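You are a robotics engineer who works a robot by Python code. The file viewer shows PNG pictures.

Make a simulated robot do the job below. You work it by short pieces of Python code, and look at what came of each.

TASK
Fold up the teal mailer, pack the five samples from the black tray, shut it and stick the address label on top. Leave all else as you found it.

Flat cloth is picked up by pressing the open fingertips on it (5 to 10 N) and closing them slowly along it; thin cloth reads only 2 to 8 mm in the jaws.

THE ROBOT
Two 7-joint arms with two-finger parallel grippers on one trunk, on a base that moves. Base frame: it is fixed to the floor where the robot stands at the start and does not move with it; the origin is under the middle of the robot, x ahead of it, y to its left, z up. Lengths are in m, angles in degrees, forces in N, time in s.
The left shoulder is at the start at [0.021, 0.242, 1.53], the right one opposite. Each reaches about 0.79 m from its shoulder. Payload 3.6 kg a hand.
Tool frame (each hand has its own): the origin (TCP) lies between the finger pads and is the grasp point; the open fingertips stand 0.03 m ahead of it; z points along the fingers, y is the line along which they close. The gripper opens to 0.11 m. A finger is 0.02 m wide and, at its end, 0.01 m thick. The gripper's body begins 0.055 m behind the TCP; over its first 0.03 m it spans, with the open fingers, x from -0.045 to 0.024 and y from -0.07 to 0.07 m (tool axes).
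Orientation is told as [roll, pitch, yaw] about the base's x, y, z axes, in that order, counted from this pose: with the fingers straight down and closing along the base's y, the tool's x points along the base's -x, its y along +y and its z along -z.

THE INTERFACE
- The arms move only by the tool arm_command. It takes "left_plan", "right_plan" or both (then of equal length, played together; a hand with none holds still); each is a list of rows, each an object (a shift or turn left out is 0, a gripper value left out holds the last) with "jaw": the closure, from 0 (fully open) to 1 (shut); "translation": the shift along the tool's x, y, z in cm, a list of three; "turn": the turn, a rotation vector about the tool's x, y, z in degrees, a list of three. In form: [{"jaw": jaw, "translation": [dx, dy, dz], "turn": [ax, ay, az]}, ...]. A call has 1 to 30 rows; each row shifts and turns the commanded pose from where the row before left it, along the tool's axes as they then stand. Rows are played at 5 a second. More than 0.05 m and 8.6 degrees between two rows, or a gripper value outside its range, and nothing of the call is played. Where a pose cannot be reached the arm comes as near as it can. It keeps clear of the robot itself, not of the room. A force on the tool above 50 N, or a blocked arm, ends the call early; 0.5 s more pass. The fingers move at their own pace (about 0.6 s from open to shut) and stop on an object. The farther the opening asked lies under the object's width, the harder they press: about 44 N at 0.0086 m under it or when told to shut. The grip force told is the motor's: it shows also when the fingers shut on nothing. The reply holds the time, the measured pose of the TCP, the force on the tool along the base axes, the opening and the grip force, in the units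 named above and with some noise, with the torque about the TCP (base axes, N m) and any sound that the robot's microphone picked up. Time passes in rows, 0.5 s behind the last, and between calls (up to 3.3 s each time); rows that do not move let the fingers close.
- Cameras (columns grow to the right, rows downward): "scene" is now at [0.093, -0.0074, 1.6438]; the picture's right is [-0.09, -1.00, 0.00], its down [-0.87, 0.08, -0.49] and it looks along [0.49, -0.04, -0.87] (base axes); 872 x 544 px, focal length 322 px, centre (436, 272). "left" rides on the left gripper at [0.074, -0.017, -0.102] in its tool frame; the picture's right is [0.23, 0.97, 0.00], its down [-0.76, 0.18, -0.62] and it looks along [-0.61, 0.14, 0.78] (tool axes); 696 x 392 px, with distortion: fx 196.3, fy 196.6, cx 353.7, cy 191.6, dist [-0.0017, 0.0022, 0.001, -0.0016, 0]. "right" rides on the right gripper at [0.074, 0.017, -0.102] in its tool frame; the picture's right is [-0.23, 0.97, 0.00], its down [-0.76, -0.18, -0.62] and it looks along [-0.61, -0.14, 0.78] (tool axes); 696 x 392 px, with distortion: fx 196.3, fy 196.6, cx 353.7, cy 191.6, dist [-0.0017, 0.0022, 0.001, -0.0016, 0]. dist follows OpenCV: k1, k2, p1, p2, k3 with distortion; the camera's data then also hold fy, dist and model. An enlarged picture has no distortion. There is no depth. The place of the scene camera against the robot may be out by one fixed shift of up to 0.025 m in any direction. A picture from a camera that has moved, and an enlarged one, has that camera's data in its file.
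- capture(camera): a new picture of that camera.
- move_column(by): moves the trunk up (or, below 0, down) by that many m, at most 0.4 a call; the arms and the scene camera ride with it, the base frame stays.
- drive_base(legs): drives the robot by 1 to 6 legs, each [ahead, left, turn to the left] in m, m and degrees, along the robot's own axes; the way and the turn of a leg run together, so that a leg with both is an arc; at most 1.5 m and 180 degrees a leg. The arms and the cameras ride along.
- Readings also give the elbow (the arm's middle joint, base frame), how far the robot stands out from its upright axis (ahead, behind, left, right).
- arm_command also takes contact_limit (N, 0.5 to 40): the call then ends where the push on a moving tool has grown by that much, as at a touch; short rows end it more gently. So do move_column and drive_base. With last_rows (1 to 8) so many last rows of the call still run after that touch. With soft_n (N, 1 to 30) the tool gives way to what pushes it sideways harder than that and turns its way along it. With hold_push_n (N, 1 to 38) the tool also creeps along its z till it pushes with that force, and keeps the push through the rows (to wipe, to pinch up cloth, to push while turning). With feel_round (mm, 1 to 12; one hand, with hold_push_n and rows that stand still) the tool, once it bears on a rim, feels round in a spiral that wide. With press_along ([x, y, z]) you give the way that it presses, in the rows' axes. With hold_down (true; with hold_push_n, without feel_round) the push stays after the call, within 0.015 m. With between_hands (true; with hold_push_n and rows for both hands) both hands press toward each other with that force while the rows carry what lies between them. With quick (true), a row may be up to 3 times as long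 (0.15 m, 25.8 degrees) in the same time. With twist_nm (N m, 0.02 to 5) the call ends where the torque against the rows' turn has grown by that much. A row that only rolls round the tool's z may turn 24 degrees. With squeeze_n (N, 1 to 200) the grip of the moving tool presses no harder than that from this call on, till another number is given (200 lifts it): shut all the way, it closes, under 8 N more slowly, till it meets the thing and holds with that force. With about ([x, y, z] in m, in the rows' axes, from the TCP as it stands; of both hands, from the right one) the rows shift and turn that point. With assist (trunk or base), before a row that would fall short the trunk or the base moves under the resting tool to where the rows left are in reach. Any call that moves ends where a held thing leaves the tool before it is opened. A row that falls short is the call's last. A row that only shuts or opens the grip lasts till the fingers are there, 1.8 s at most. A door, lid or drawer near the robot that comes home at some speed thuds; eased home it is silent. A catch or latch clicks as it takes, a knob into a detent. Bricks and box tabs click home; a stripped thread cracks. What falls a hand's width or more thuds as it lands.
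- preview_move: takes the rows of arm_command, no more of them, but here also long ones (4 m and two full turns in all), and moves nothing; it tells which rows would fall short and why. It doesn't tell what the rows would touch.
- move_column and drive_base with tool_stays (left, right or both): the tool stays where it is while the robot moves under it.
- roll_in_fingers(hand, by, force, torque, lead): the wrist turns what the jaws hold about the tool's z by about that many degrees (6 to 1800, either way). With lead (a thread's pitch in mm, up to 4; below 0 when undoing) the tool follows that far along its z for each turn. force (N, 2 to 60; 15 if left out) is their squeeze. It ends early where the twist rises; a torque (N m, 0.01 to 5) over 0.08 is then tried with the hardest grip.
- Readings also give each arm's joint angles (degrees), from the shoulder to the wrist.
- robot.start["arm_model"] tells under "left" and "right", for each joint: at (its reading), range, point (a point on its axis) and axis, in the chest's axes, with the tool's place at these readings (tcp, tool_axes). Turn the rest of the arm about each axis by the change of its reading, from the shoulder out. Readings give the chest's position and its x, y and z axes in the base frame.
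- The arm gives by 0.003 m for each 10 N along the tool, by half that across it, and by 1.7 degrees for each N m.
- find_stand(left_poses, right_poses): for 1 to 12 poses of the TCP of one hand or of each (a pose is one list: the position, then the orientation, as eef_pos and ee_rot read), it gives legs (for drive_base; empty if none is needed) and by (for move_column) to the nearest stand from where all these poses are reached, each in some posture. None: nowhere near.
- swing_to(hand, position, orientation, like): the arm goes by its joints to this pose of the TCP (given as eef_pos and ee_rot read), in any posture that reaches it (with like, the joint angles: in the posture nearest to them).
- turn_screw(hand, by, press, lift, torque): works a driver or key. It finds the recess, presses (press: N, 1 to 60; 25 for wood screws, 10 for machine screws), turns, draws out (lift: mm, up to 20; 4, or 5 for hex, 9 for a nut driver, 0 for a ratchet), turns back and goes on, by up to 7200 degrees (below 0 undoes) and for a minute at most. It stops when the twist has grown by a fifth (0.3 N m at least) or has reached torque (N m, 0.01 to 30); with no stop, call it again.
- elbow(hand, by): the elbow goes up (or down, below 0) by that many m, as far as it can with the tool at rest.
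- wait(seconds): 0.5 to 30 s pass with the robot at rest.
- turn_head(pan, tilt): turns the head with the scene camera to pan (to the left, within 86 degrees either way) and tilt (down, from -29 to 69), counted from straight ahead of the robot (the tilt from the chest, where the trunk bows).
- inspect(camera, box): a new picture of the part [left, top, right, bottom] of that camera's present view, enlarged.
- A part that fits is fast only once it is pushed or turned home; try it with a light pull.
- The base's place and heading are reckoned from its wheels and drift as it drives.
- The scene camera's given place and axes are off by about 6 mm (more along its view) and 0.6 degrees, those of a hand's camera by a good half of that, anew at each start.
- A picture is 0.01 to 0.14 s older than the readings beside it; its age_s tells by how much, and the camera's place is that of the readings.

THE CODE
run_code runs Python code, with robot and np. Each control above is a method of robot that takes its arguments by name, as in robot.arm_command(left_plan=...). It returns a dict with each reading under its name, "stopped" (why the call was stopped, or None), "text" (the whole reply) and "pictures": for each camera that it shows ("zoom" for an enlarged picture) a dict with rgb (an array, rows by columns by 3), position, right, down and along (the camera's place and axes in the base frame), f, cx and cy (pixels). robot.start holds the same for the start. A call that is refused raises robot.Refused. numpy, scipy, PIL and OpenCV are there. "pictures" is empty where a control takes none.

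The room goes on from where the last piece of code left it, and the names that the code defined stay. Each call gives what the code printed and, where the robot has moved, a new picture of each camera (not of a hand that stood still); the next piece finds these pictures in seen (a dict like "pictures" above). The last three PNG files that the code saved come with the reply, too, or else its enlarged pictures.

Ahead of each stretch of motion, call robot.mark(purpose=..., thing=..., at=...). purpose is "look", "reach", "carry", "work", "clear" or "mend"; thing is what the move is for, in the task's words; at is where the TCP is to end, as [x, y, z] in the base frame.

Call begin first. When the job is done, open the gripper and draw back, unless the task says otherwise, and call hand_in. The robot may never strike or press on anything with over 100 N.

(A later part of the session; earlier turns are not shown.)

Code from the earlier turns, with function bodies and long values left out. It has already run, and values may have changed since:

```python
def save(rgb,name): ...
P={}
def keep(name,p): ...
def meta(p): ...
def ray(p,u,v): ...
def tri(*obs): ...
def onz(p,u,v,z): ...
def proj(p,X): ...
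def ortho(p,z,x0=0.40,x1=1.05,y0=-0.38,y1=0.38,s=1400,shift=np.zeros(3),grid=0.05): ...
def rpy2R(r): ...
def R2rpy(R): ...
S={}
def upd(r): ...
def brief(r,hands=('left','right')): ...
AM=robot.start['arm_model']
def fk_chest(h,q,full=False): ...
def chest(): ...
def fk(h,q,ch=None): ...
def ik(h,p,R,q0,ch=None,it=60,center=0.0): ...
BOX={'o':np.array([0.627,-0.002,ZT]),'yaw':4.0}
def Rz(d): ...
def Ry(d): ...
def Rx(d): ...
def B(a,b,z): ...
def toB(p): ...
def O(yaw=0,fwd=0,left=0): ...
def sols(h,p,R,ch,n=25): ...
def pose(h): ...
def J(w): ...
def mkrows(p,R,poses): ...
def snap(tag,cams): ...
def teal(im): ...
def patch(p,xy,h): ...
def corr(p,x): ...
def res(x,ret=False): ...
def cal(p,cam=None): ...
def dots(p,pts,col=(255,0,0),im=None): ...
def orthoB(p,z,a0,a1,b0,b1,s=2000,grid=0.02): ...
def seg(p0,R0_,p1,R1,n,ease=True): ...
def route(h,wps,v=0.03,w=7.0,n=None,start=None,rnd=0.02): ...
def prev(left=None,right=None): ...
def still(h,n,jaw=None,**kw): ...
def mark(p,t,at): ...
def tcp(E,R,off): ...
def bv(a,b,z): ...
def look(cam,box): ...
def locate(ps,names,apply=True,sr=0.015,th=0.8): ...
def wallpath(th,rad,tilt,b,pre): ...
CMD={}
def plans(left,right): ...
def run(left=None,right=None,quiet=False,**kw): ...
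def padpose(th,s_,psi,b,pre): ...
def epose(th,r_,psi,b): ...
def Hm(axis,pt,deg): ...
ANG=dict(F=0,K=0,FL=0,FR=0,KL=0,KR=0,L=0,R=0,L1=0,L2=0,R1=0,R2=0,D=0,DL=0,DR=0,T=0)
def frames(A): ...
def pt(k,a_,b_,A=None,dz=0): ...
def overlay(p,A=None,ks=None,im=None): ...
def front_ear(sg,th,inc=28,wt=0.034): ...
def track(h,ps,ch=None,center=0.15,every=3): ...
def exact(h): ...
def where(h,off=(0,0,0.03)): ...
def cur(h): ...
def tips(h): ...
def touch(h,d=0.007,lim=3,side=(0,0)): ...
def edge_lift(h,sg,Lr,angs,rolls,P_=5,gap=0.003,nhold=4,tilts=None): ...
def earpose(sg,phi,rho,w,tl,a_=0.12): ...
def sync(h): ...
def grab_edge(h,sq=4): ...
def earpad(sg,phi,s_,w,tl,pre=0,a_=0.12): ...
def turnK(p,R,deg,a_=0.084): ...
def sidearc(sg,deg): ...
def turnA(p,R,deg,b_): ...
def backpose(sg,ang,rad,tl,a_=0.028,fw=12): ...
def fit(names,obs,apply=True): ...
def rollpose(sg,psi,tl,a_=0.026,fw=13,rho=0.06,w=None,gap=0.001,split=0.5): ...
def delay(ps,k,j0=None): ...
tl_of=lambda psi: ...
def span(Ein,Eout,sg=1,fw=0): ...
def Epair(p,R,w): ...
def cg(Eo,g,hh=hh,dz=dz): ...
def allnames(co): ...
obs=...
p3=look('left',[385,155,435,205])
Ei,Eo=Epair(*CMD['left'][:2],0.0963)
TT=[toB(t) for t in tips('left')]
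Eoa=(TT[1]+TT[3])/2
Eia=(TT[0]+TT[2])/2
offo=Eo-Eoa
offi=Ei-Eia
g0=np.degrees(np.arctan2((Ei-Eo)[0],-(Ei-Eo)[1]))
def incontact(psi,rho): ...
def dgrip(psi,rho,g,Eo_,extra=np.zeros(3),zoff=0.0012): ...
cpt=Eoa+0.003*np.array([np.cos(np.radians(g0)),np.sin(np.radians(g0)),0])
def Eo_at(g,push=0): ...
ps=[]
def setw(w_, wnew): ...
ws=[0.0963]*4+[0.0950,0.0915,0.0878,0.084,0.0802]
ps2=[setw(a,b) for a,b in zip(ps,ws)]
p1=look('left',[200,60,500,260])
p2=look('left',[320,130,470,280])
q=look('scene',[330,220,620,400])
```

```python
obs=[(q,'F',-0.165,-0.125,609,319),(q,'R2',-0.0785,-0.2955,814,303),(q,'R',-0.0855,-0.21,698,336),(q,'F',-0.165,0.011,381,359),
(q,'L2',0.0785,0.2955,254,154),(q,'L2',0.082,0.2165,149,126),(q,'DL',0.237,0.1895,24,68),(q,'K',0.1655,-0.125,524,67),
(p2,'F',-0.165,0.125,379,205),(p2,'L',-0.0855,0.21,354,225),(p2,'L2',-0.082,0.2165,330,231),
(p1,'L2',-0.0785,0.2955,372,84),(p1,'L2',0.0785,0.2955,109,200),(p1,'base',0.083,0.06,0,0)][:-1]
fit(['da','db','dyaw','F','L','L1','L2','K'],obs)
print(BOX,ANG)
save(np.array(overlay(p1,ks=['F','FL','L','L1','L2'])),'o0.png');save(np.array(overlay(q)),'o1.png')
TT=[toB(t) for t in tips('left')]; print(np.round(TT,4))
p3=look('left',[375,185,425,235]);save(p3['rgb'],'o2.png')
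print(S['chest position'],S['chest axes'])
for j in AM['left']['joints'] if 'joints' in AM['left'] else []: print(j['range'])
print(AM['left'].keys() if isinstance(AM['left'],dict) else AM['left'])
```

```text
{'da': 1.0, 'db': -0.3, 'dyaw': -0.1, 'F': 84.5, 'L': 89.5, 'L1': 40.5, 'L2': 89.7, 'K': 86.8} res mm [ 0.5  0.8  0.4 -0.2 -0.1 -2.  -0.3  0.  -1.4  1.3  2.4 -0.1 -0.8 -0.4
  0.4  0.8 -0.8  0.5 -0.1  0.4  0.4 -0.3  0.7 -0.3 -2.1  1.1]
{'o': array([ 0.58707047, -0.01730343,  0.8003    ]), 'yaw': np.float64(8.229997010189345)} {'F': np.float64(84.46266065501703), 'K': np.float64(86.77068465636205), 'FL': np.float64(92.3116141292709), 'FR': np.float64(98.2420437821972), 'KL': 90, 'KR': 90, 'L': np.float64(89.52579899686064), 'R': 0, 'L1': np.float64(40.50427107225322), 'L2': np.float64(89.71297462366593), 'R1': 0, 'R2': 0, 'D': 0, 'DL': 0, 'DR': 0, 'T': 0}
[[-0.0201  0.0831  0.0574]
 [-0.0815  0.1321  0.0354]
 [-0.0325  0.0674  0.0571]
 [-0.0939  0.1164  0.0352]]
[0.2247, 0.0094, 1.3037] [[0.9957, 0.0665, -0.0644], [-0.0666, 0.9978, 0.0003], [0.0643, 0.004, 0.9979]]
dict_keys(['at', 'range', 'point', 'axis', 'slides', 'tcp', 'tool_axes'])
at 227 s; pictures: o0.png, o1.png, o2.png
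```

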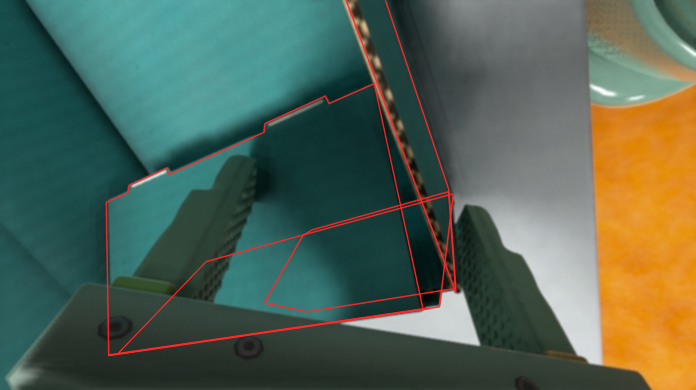

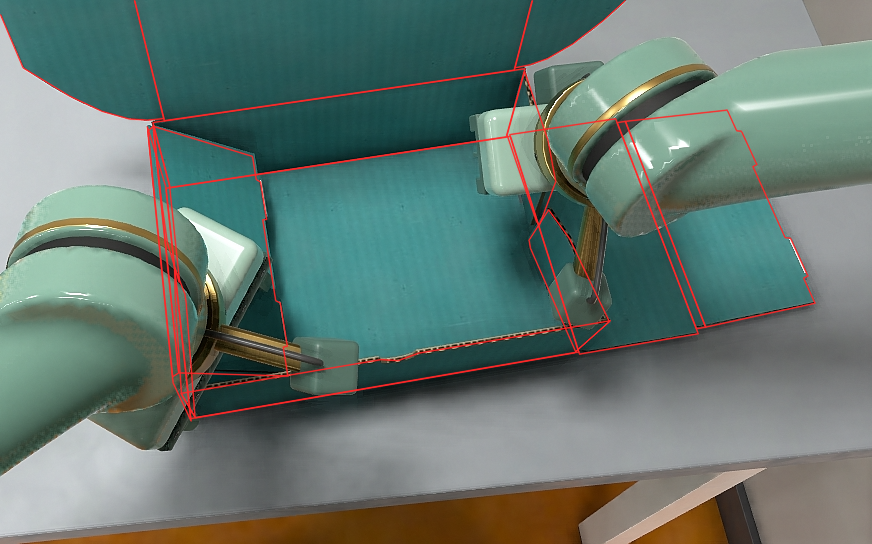

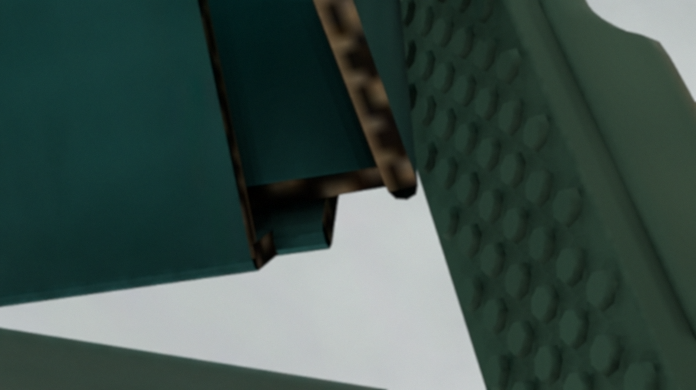

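```python
def incontact(psi,rho):
    l1=np.radians(np.clip(psi-90,3,90)); s_=np.radians(psi)
    b_=0.128-0.0065*np.sin(l1)-rho*np.sin(s_)+0.0011*np.cos(s_)
    z_=0.083+0.0065*np.cos(l1)+rho*np.cos(s_)+0.0011*np.sin(s_)
    return b_,z_
print(incontact(130,0.05),incontact(130,0.052))
Ei,Eo=Epair(*CMD['left'][:2],0.0802)
Eoa=(TT[1]+TT[3])/2; Eia=(TT[0]+TT[2])/2
offo=Eo-Eoa; offi=Ei-Eia; print(offo,offi)
def dgrip(psi,rho,g,Eo_,fw=0):
    b_,z_=incontact(psi,rho); gr=np.radians(g); z_+=0.001
    h_=(Eo_[1]-(b_-0.01*np.sin(gr)))/np.cos(gr)
    Ei_=np.array([Eo_[0]+h_*np.sin(gr),Eo_[1]-h_*np.cos(gr),z_])
    return span(Ei_+offo,Eo_+offo,1,fw)
ps=[]
for psi,rho in [(134,.052),(138,.0515),(142,.051),(146,.0505),(150,.05),(153.5,.0495),(157,.049),(160,.0485),(163,.048),(166,.0475)]:
    w_=dgrip(psi,rho,51.5,Eoa); ps.append(w_)
    print(psi,np.round(w_[0],4),np.round(R2rpy(w_[1]),1),round(0.11*(1-w_[2]),4))
prev(ps,None)
print(AM['left']['range'])
print(track('left',ps))
```

```text
(np.float64(0.0848125920104334), np.float64(0.05668255728337726)) (np.float64(0.08328050312419545), np.float64(0.05539698206400419))
[ 0.00343991 -0.00439265  0.00040019] [ 0.00273485 -0.00267866  0.0013088 ]
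134 [0.5129 0.0739 0.8742] [-13.5   0.   59.7] 0.0772
138 [0.5117 0.0746 0.8731] [-12.3   0.   59.7] 0.0726
142 [0.5103 0.0754 0.872 ] [-11.2   0.   59.7] 0.0679
146 [0.5088 0.0763 0.8711] [-10.1   0.   59.7] 0.063
150 [0.5072 0.0772 0.8702] [-9.1  0.  59.7] 0.058
153.5 [0.5056 0.0781 0.8696] [-8.4  0.  59.7] 0.0535
157 [0.504 0.079 0.869] [-7.7  0.  59.7] 0.049
160 [0.5025 0.0799 0.8686] [-7.3  0.  59.7] 0.045
163 [0.501  0.0808 0.8683] [-7.   0.  59.7] 0.0411
166 [0.4994 0.0818 0.868 ] [-6.9  0.  59.7] 0.0371
preview: every row is in reach
[[-66.0, 170.0], [-23.0, 147.0], [-147.0, 147.0], [2.0, 144.0], [-164.0, 164.0], [-164.0, 164.0], [-172.0, 172.0]]
0 [   8.   11.  -45.  113.   48. -118.  144.] 0.0001 [0.27 0.29 0.99]
3 [  -2.   -4.  -31.  112.   37. -123.  128.] 0.0001 [0.23 0.21 0.99]
6 [  -4.  -10.  -27.  111.   33. -125.  122.] 0.0001 [0.22 0.19 0.99]
9 [  -6.  -11.  -26.  112.   32. -126.  121.] 0.0001 [0.21 0.18 1.  ]
None
at 227 s; pictures: scene
```

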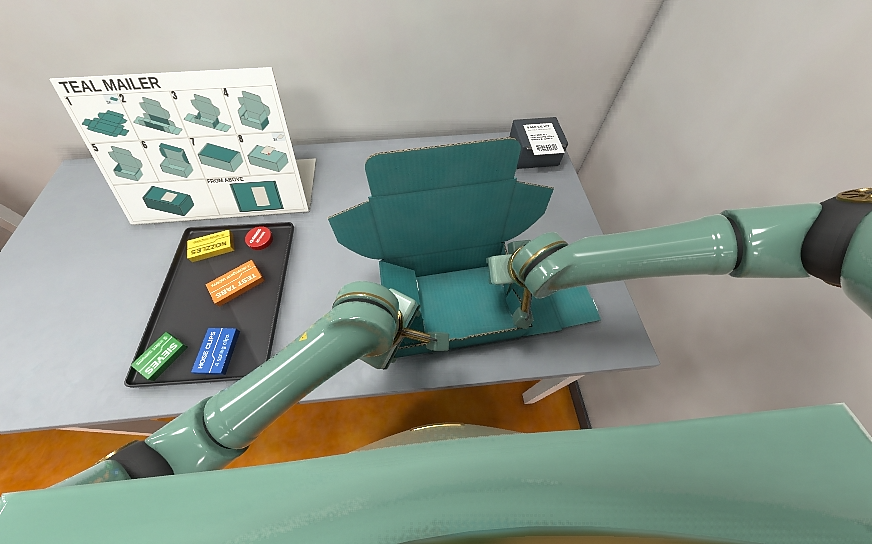

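```python
js=[None,0.0752,0.0705,0.0657,0.0607,0.056,0.0515,0.047,0.0425,0.0371]
ps2=[[a[0],a[1],None if j is None else J(j)] for a,j in zip(ps,js)]
mark('work','teal mailer: roll the left inner wall down',ps2[-1][0])
r=run(left=ps2,contact_limit=14)
print(S['right_force'])
p1=look('left',[230,60,530,260]); P['nl']=p1
p2=look('left',[320,130,470,280]); P['nl2']=p2
q=look('scene',[330,220,620,400]); P['ns']=q
save(p1['rgb'],'o0.png'); save(p2['rgb'],'o1.png')
save(q['rgb'],'o2.png')
```

```text
t 229.8 stopped None
left [0.497  0.0838 0.8674] [-5.8 -0.7 59.2] F [-6.8, 8.0, 1.4] M [0.3, 0.21, -0.12] w 0.0366 gf 11.5 
   q [15.3, 15.7, -53.2, 111.9, 60.2, -124.9, 156.3] el [0.3007, 0.3192, 1.0037]
  >> left joints allow a turn about the tool's z of: [360.0, -40.0]
[6.5, -6.9, 1.5]
at 230 s; pictures: scene, left, o0.png, o1.png, o2.png
```

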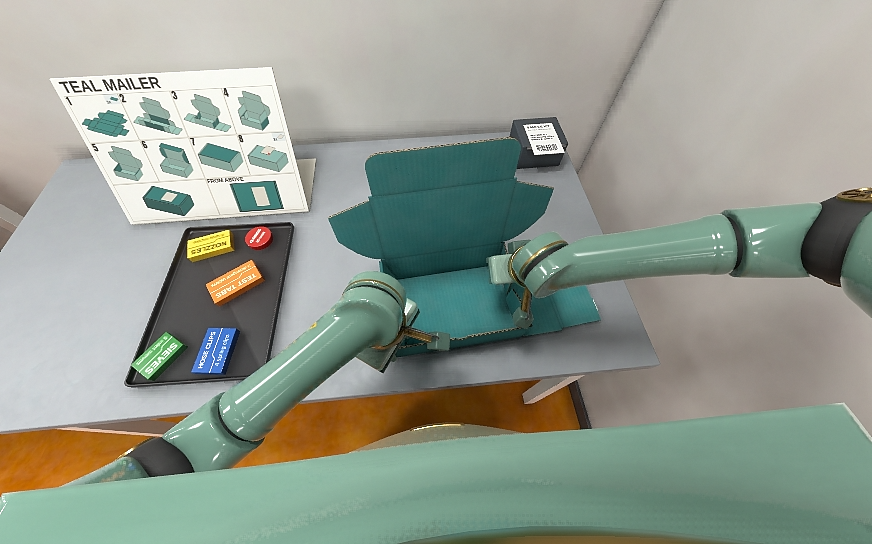

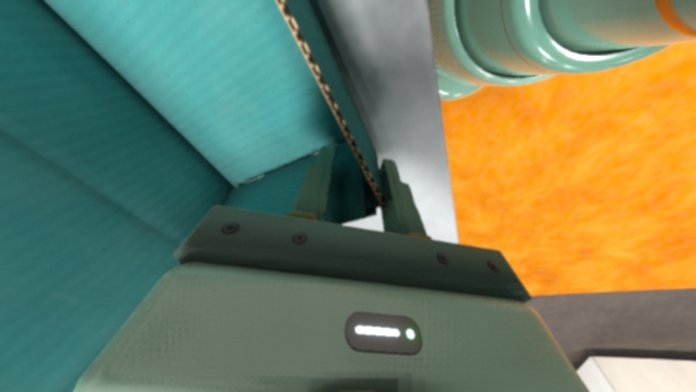

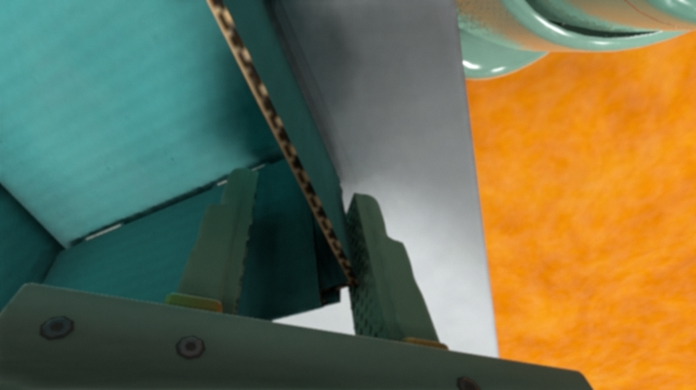

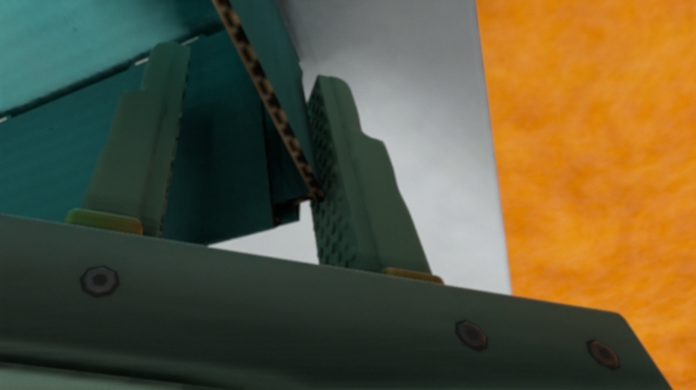

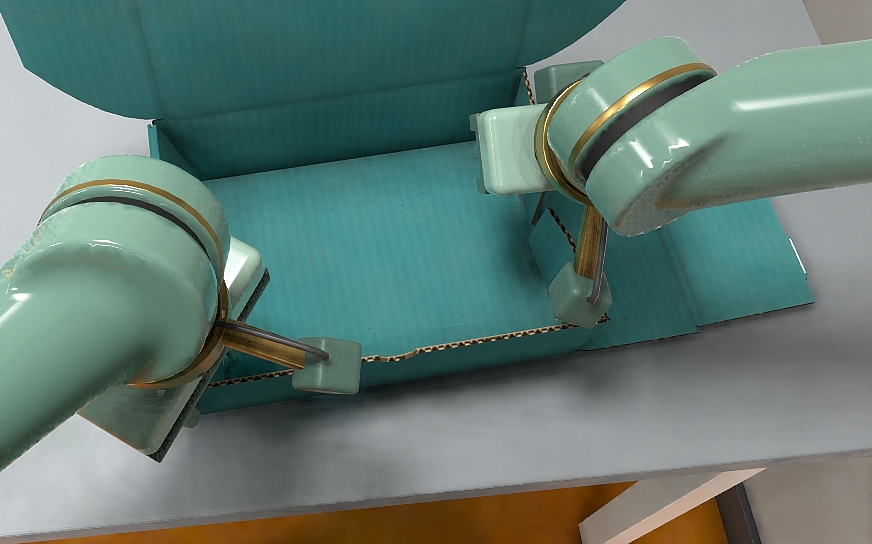

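```python
base_=[CMD['left'][0],CMD['left'][1],J(0.0371)]
ps2=[setw(base_,w_) for w_ in (0.0335,0.030,0.0265,0.023,0.0195)]
js=[None,0.0318,0.0283,0.0245,0.0195]
ps2=[[a[0],a[1],None if j is None else J(j)] for a,j in zip(ps2,js)]
mark('work','teal mailer: press the left inner wall out against the ears',ps2[-1][0])
r=run(left=ps2,contact_limit=16)
print(r['text'][-700:])
print(S['right_force'])
p1=look('left',[230,60,530,260]); P['nl']=p1
pr=look('right',[496,0,696,200]); P['nr']=pr
q=look('scene',[330,220,620,400]); P['ns']=q
save(p1['rgb'],'o0.png'); save(pr['rgb'],'o1.png')
save(q['rgb'],'o2.png')
```

```text
t 231.6 stopped None
left [0.4889 0.0896 0.8665] [-5.8 -0.7 59.3] F [-6.2, 6.1, 1.6] M [0.46, 0.25, -0.15] w 0.0217 gf 12.5 
   q [14.2, 16.6, -53.2, 113.3, 59.9, -124.9, 156.6] el [0.2983, 0.3213, 1.0009]
  >> left joints allow a turn about the tool's z of: [360.0, -40.0]
24.9, 156.6]
left_elbow: [0.2983, 0.3213, 1.0009]
right_eef_pos: [0.6359, -0.1328, 0.8755]
right_ee_rot: [-1.4, -29.6, 6.0]
right_force: [5.9, -6.5, 1.3]
right_moment: [0.24, -0.31, -0.37]
right_grip_width: 0.0023
right_finger_force: 44.2
right_joint angles: [63.3, 39.9, -105.0, 109.3, 44.0, -78.2, 113.1]
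right_elbow: [0.4894, -0.3947, 1.1643]
left joints allow a turn about the tool's z of: [360.0, -40.0]
trunk travel left (down, up): [-0.415, 0.348]
robot x, y, heading: [0.2014, 0.0079, 3.9]
stands out: [0.448, 0.31, 0.376, 0.488]
chest position: [0.2246, 0.0095, 1.3037]
chest axes: [[0.9957, 0.0665, -0.0643], [-0.0666, 0.9978, 0.0002], [0.0642, 0.0041, 0.9979]]
head pan, tilt: [-5.2, 60.6]
[5.9, -6.5, 1.3]
at 232 s; pictures: scene, left, o0.png, o1.png, o2.png
```

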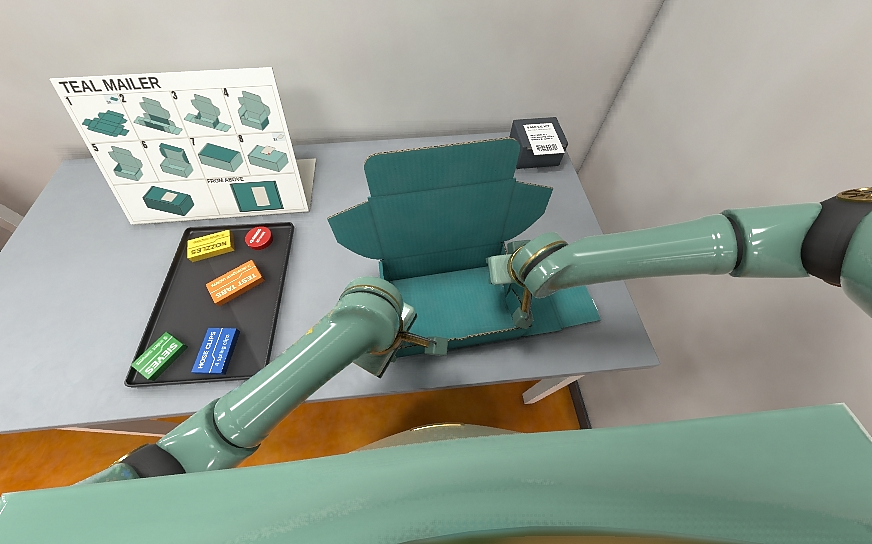

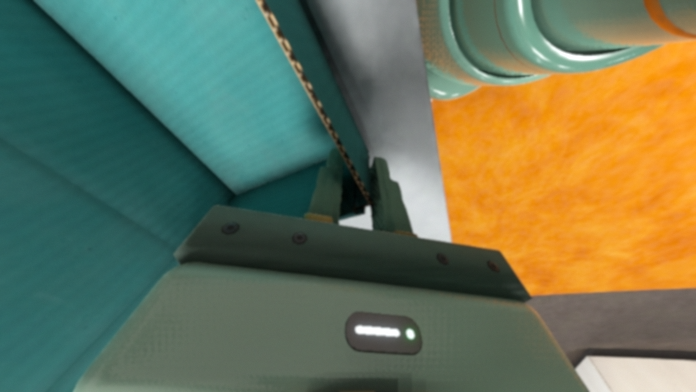

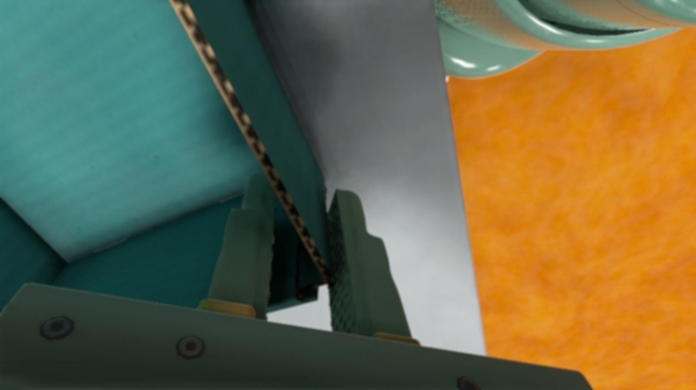

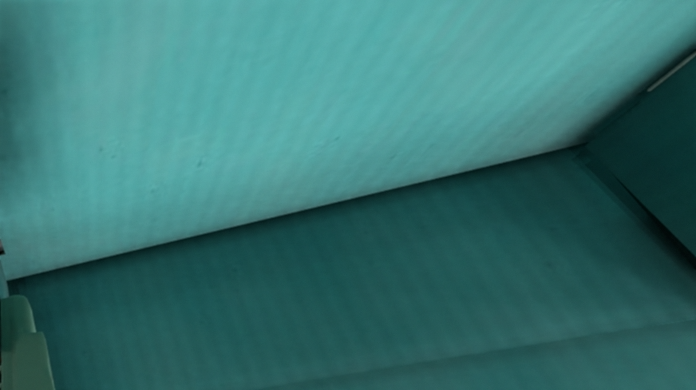

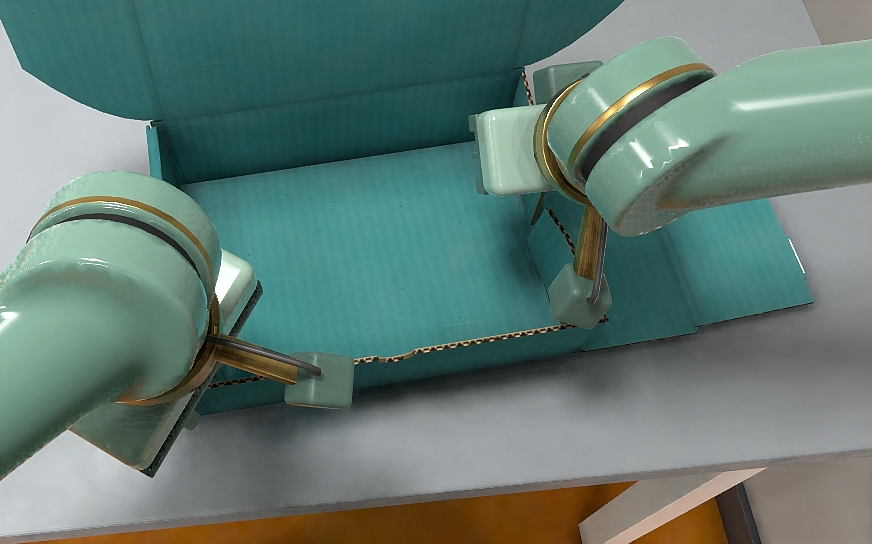

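```python
print([l for l in r['text'].split('\n') if 'sound' in l.lower() or 'click' in l.lower()])
ANG.update(L1=85,L2=92,L=88.5)
p2=look('left',[225,150,325,210]); P['nl2']=p2
p3=look('left',[330,170,400,230]); P['nl3']=p3
q2=look('scene',[365,245,425,295]); P['ns2']=q2
save(p2['rgb'].astype(float).__mul__(1.8).clip(0,255),'o0.png'); save(p3['rgb'].astype(float).__mul__(2.2).clip(0,255),'o1.png'); save(q2['rgb'].astype(float).__mul__(1.5).clip(0,255),'o2.png')
print(np.round([toB(t) for t in tips('left')],4))
```

```text
[]
[[-0.0639  0.1171  0.0366]
 [-0.0806  0.1308  0.0343]
 [-0.0765  0.1016  0.0363]
 [-0.0932  0.1152  0.0341]]
at 232 s; pictures: o0.png, o1.png, o2.png
```

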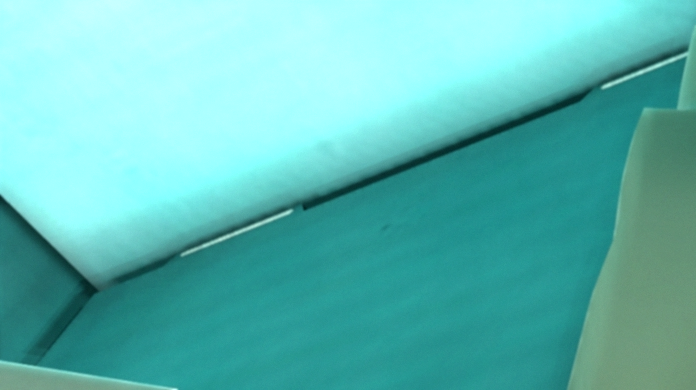

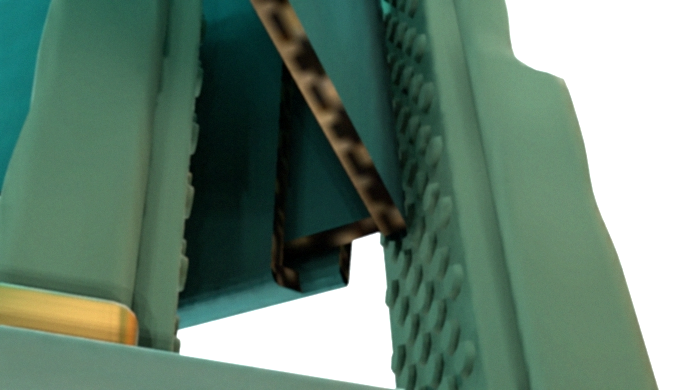

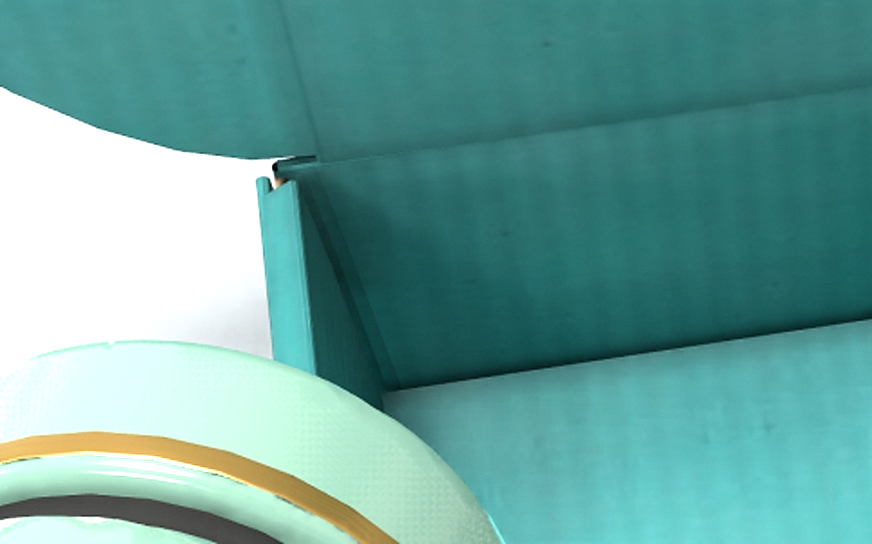

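```python
base_=[CMD['left'][0],CMD['left'][1],J(0.0195)]
a1=setw(base_,0.0175); a2=setw(base_,0.016)
ps2=[[a1[0],a1[1],J(0.0155)],[a2[0],a2[1],J(0.0115)],[a2[0]-[0,0,0.001],a2[1],None],[a2[0]-[0,0,0.002],a2[1],None]]
mark('work','teal mailer: press the left inner wall out and down',ps2[-1][0])
r=run(left=ps2,contact_limit=18)
print([l for l in r['text'].split('\n') if 'sound' in l.lower() or 'click' in l.lower()])
print(S['right_force'])
p2=look('left',[225,150,325,210]); P['nl2']=p2
p3=look('left',[330,170,400,230]); P['nl3']=p3
q2=look('scene',[365,245,425,295]); P['ns2']=q2
def br(p,k): return (p['rgb'].astype(float)*k).clip(0,255)
save(br(p2,1.6),'o0.png'); save(br(p3,2.2),'o1.png'); save(br(q2,1.5),'o2.png')
print(np.round([toB(t) for t in tips('left')],4))
```

```text
t 232.6 stopped None
left [0.4879 0.0892 0.8652] [-4.7 -0.7 58.6] F [-4.7, 5.1, 8.0] M [0.8, 0.74, -0.35] w 0.0193 gf 35.5 
   q [14.4, 16.1, -53.0, 112.7, 61.3, -126.6, 156.9] el [0.3007, 0.3257, 1.0003]
  >> left joints allow a turn about the tool's z of: [360.0, -40.0]
[]
[6.5, -6.7, 5.2]
[[-0.0664  0.1191  0.0352]
 [-0.0812  0.1313  0.0337]
 [-0.0791  0.1037  0.035 ]
 [-0.094   0.1159  0.0334]]
at 233 s; pictures: scene, o0.png, o1.png, o2.png
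```

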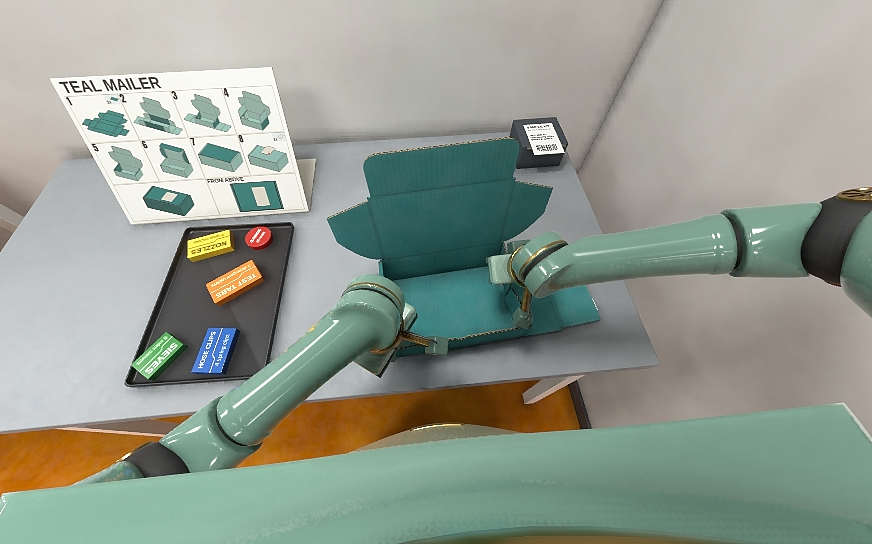

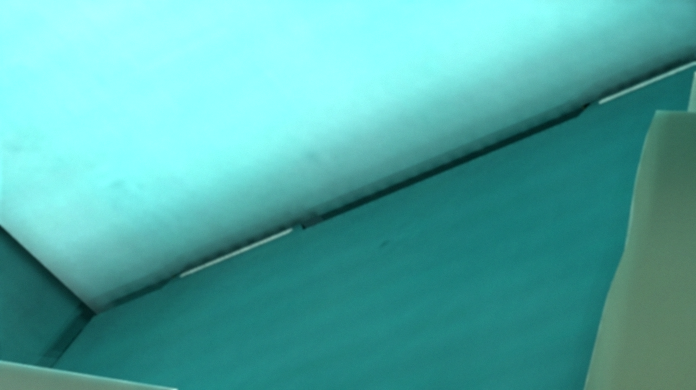

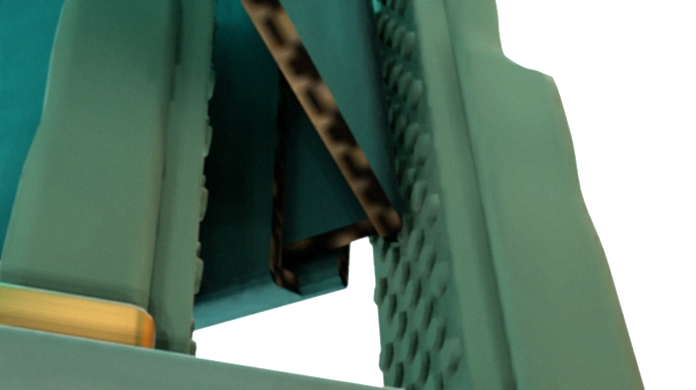

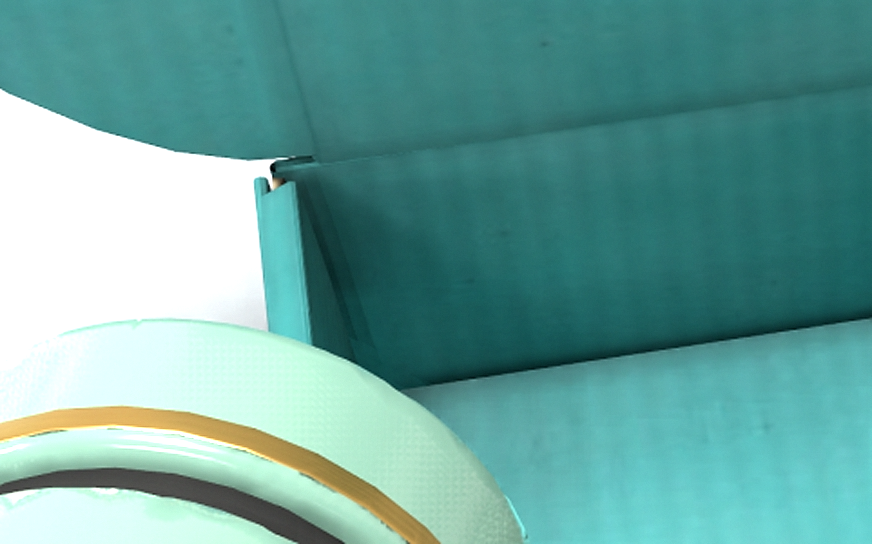

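```python
for z in (0.0022,0.004):
    print(z,[np.round(toB(onz(p2,u,v,BOX['o'][2]+z)),4).tolist() for u,v in [(181,275),(292,230),(599,102),(696,62),(96,314),(304,228),(580,113)]])
p4=look('left',[240,172,280,195]); save(br(p4,1.8),'o0.png')
p5=look('left',[300,152,330,170]); save(br(p5,1.8),'o1.png')
pr=look('right',[640,0,696,100]); save(br(pr,2),'o2.png'); P['nr']=pr
```

```text
0.0022 [[0.0562, 0.1199, 0.0022], [0.0305, 0.1202, 0.0022], [-0.0317, 0.1203, 0.0022], [-0.0489, 0.1203, 0.0022], [0.0781, 0.1206, 0.0022], [0.0283, 0.1207, 0.0022], [-0.0279, 0.1207, 0.0022]]
0.004 [[0.0542, 0.1192, 0.004], [0.0288, 0.1195, 0.004], [-0.0327, 0.1195, 0.004], [-0.0498, 0.1197, 0.004], [0.0759, 0.1198, 0.004], [0.0267, 0.1199, 0.004], [-0.0289, 0.12, 0.004]]
at 233 s; pictures: o0.png, o1.png, o2.png
```

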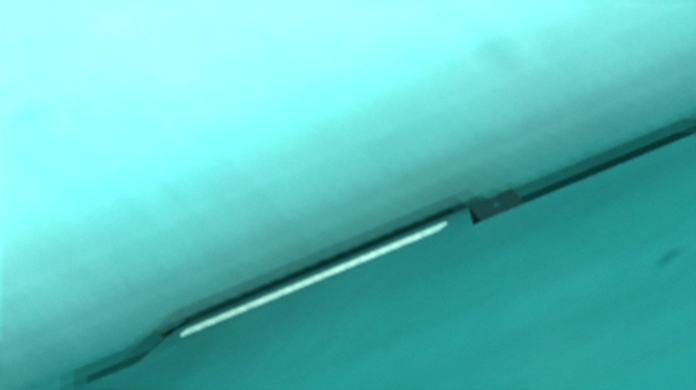

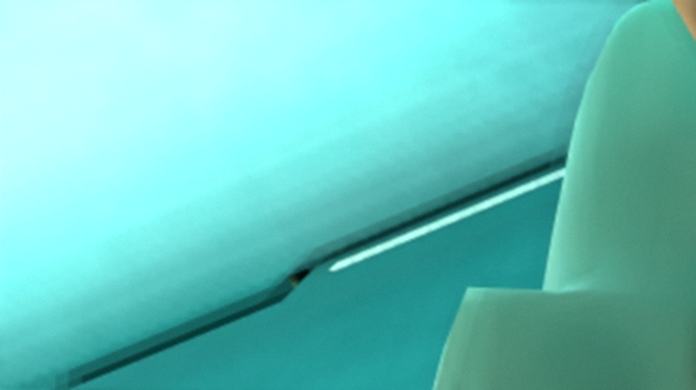

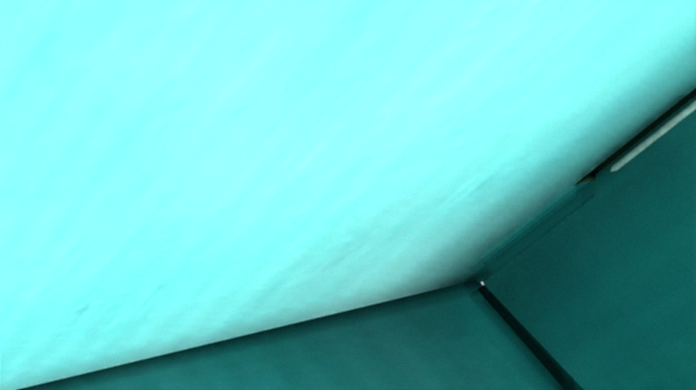

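```python
pc,Rc=CMD['left'][:2]
Eo3=pc+Rc@np.array([0,0.008,0.03])
ps2=[]
for t in (0.25,0.5,0.75,1.0):
    Rn=Rc@Rx(0)  
    Rn=Rc@Rx(-3.5*t)
    ps2.append([Eo3-Rn@np.array([0,0.008,0.03])-np.array([0,0,0.006*t]),Rn,None])
print(Epair(pc,Rc,0.019),Epair(ps2[-1][0],ps2[-1][1],0.019),R2rpy(Rc),R2rpy(ps2[-1][1]))
```

```text
(array([-0.0706355 ,  0.10902821,  0.03580373]), array([-0.08539814,  0.12077094,  0.03352932])) (array([-0.07056078,  0.10896877,  0.02873915]), array([-0.08540454,  0.12077603,  0.02762057])) [-6.87511393  0.         59.72999701] [-3.37511393  0.         59.72999701]
at 233 s; pictures: none, as the robot has not moved
```

```python
def snd(r): 
    L_=[l for l in r['text'].split('\n') if any(k in l.lower() for k in ('sound','click','thud','crack','heard'))]
    print('SOUND',L_)
mark('work','teal mailer: press the left wall down till its tabs click',ps2[-1][0])
r=run(left=ps2,contact_limit=25); snd(r)
print(S['right_force'])
p2=look('left',[225,150,325,210]); P['nl2']=p2
p3=look('left',[330,170,400,230]); P['nl3']=p3
q2=look('scene',[365,245,425,295]); P['ns2']=q2
save(br(p2,1.6),'o0.png'); save(br(p3,2.2),'o1.png'); save(br(q2,1.5),'o2.png')
print(np.round([toB(t) for t in tips('left')],4))
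```

```text
t 233.8 stopped None
left [0.4879 0.0889 0.865 ] [-3.6 -0.9 58.4] F [-12.5, 10.9, 25.4] M [0.14, -0.16, -0.59] w 0.0187 gf 32.4 
   q [14.8, 15.3, -52.8, 111.7, 62.6, -128.5, 157.3] el [0.3002, 0.317, 1.0061]
  >> left joints allow a turn about the tool's z of: [350.0, -30.0]
SOUND []
[9.8, -6.2, -0.2]
[[-0.0667  0.119   0.0361]
 [-0.081   0.131   0.0349]
 [-0.0795  0.1037  0.0358]
 [-0.0938  0.1157  0.0347]]
at 234 s; pictures: scene, o0.png, o1.png, o2.png
```

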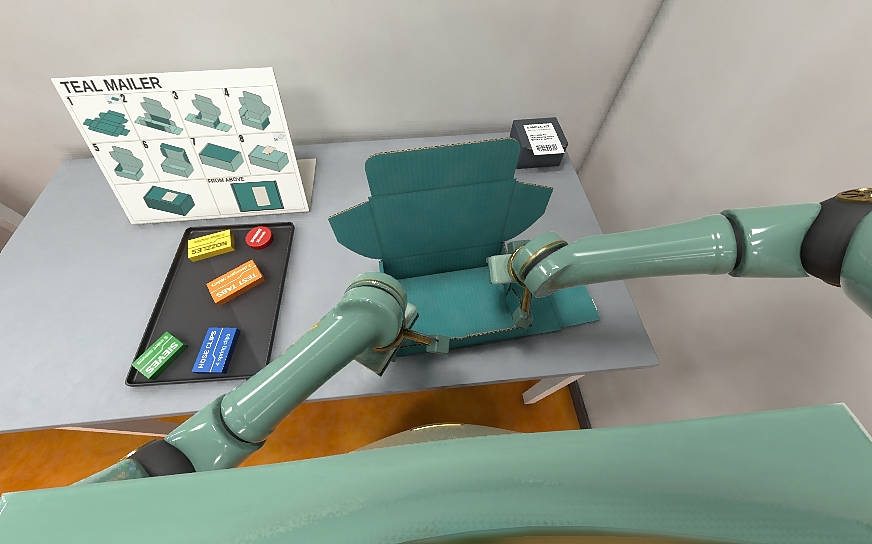

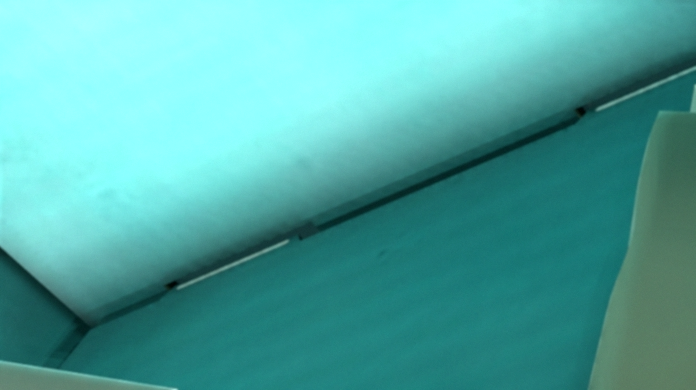

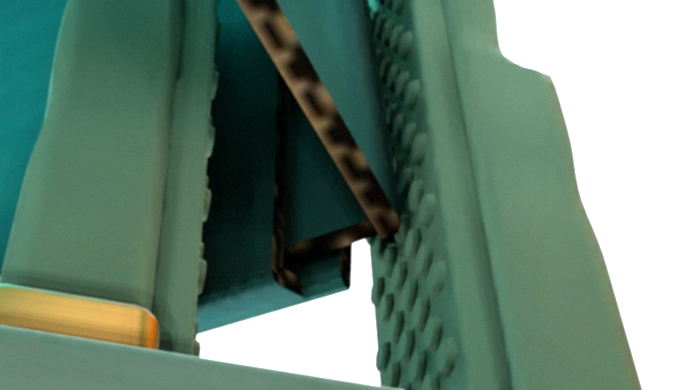

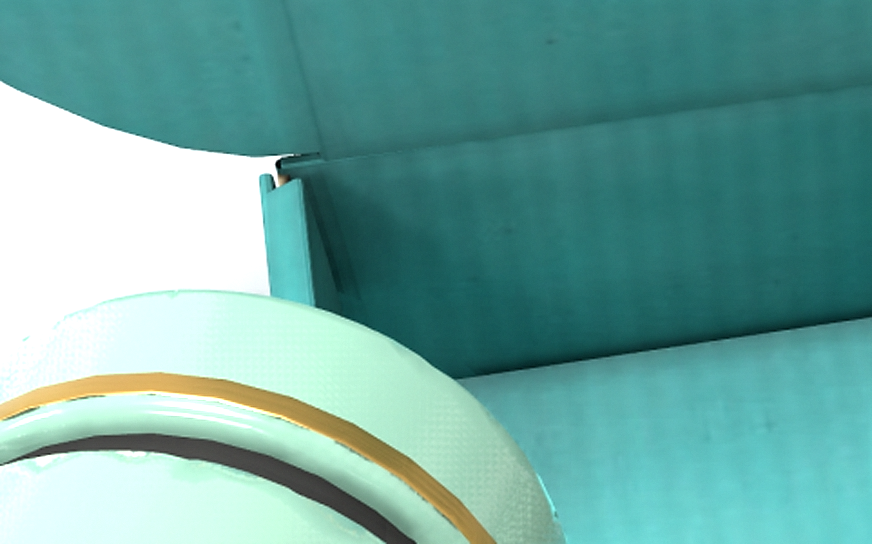

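```python
pa=look('left',[240,170,290,198]); P['ta']=pa
pb=look('right',[656,5,696,65]); P['tb']=pb
pc_=look('right',[0,50,110,130]); P['tc']=pc_
save(br(pa,1.8),'o0.png'); save(br(pb,2.5),'o1.png'); save(pc_['rgb'],'o2.png')
for p in (pa,pb): print(np.round(toB(np.array(p['position'])),4),p['f'])
def ona(p,u,v,a):
    X=np.array(p['position']); d=np.array(p['along'])+(u-p['cx'])/p['f']*np.array(p['right'])+(v-p['cy'])/p['f']*np.array(p['down'])
    x0=toB(X); x1=toB(X+d); t=(a-x0[0])/(x1[0]-x0[0]); return x0+t*(x1-x0)
for nm,u,v,a in [('outer top',344,287,-0.0855),('outer low',346,245,-0.0855),('inner top',277,278,-0.082),('strip inner end',291,288,-0.082),('strip outer end',303,292,-0.082),('inner low',286,100,-0.081)]:
    print(nm,np.round(ona(p3,u,v,a),4))
```

```text
[-0.1214  0.0514  0.1671] 2738.3
[-0.0838 -0.0969  0.125 ] 1283.9
outer top [-0.0855  0.1269  0.0843]
outer low [-0.0855  0.1271  0.0785]
inner top [-0.082   0.1206  0.0876]
strip inner end [-0.082   0.1233  0.0864]
strip outer end [-0.082   0.1256  0.0848]
inner low [-0.081   0.1212  0.0603]
at 234 s; pictures: o0.png, o1.png, o2.png
```

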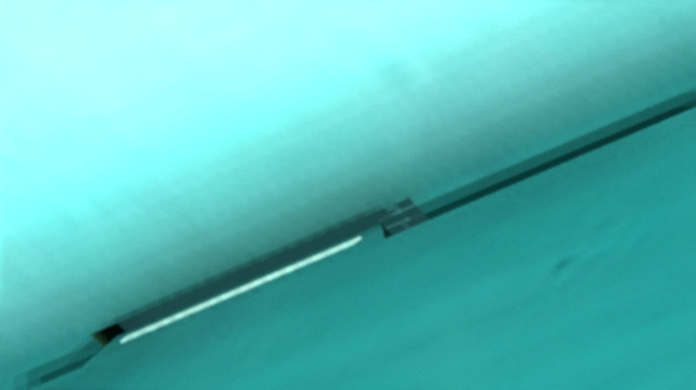

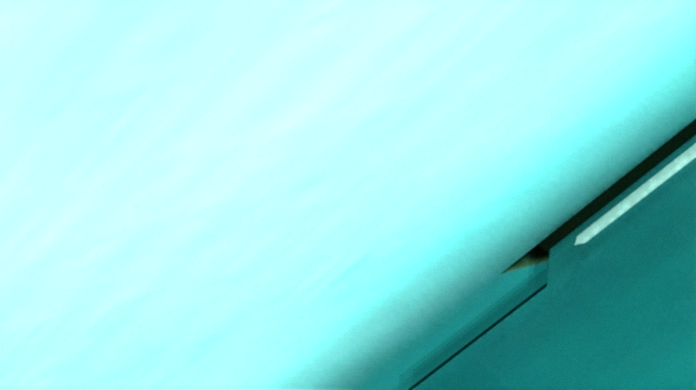

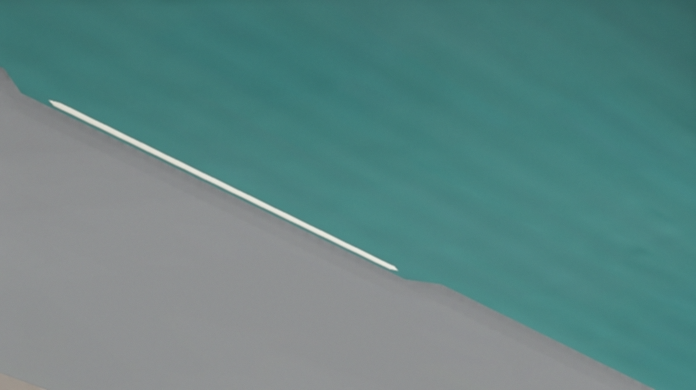

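```python
def ray(p,u,v):
    X=np.array(p['position']); d=np.array(p['along'])+(u-p['cx'])/p['f']*np.array(p['right'])+(v-p['cy'])/p['f']*np.array(p['down'])
    x0=toB(X); d=toB(X+d)-x0; return x0,d/np.linalg.norm(d)
def zhit(r_,z): return r_[0]+r_[1]*(z-r_[0][2])/r_[1][2]
sa=zhit(ray(pa,94,335),0.0022); sb=zhit(ray(pb,503,272),0.0022); print(sa,sb, zhit(ray(pa,410,199),0.0022))
def rel(ua,ub):
    A_=np.zeros((3,3)); b_=np.zeros(3)
    for (x0,d),s_ in ((ray(pa,*ua),sa),(ray(pb,*ub),sb)):
        M_=np.eye(3)-np.outer(d,d); A_+=M_; b_+=M_@(x0-s_)
    return np.round(np.linalg.solve(A_,b_)*1000,2)
print('white end',rel((121,342),(577,244)))
print('tab tip corner',rel((108,343),(548,250)))
print('wall lower edge',rel((90,358),(548,285)))
```

```text
[0.05935277 0.11994529 0.0022    ] [0.06274487 0.11556325 0.0022    ] [0.0253382  0.11999777 0.0022    ]
white end [-4.16  0.48  2.34]
tab tip corner [-2.37  0.51  1.18]
wall lower edge [-1.48  0.17  3.81]
at 234 s; pictures: none, as the robot has not moved
```

```python
def palm(h,xs=(-0.045,0.024),ys=(-0.06,0.06),z=-0.055):
    p,R=exact(h)[:2]
    return [p+R@np.array([x_,y_,z]) for x_ in xs for y_ in ys]
qa=look('scene',[470,235,550,300]); qb=look('scene',[340,290,450,390])
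save(np.array(dots(qa,palm('right'))),'o0.png'); save(np.array(dots(qb,palm('left'))),'o1.png')
pl=look('left',[150,130,560,330]); save(np.array(dots(pl,palm('left'))),'o2.png')
from scipy.spatial.transform import Rotation as Rot, Slerp
def Rcorner(g,ta):
    # vertical corner grip of yaw g, top tilted forward by ta
    Rv=span((np.sin(np.radians(g))*0.02,-np.cos(np.radians(g))*0.02,0.03),(0,0,0.03))[1]
    return Rot.from_rotvec(bv(0,1,0)*np.radians(ta)).as_matrix()@Rv
Rg=Rcorner(48,14); print(R2rpy(Rg), Rg[:,2])
I_=B(-0.064,0.1165,0.005)
prev([[I_-Rg@np.array([-0.01,-0.016,0.03]),Rg,None]],None)
```

```text
[10.49710681  9.31588085 57.08764329] [-0.23943044 -0.03463042 -0.97029573]
preview: every row is in reach
at 234 s; pictures: scene, o0.png, o1.png, o2.png
```

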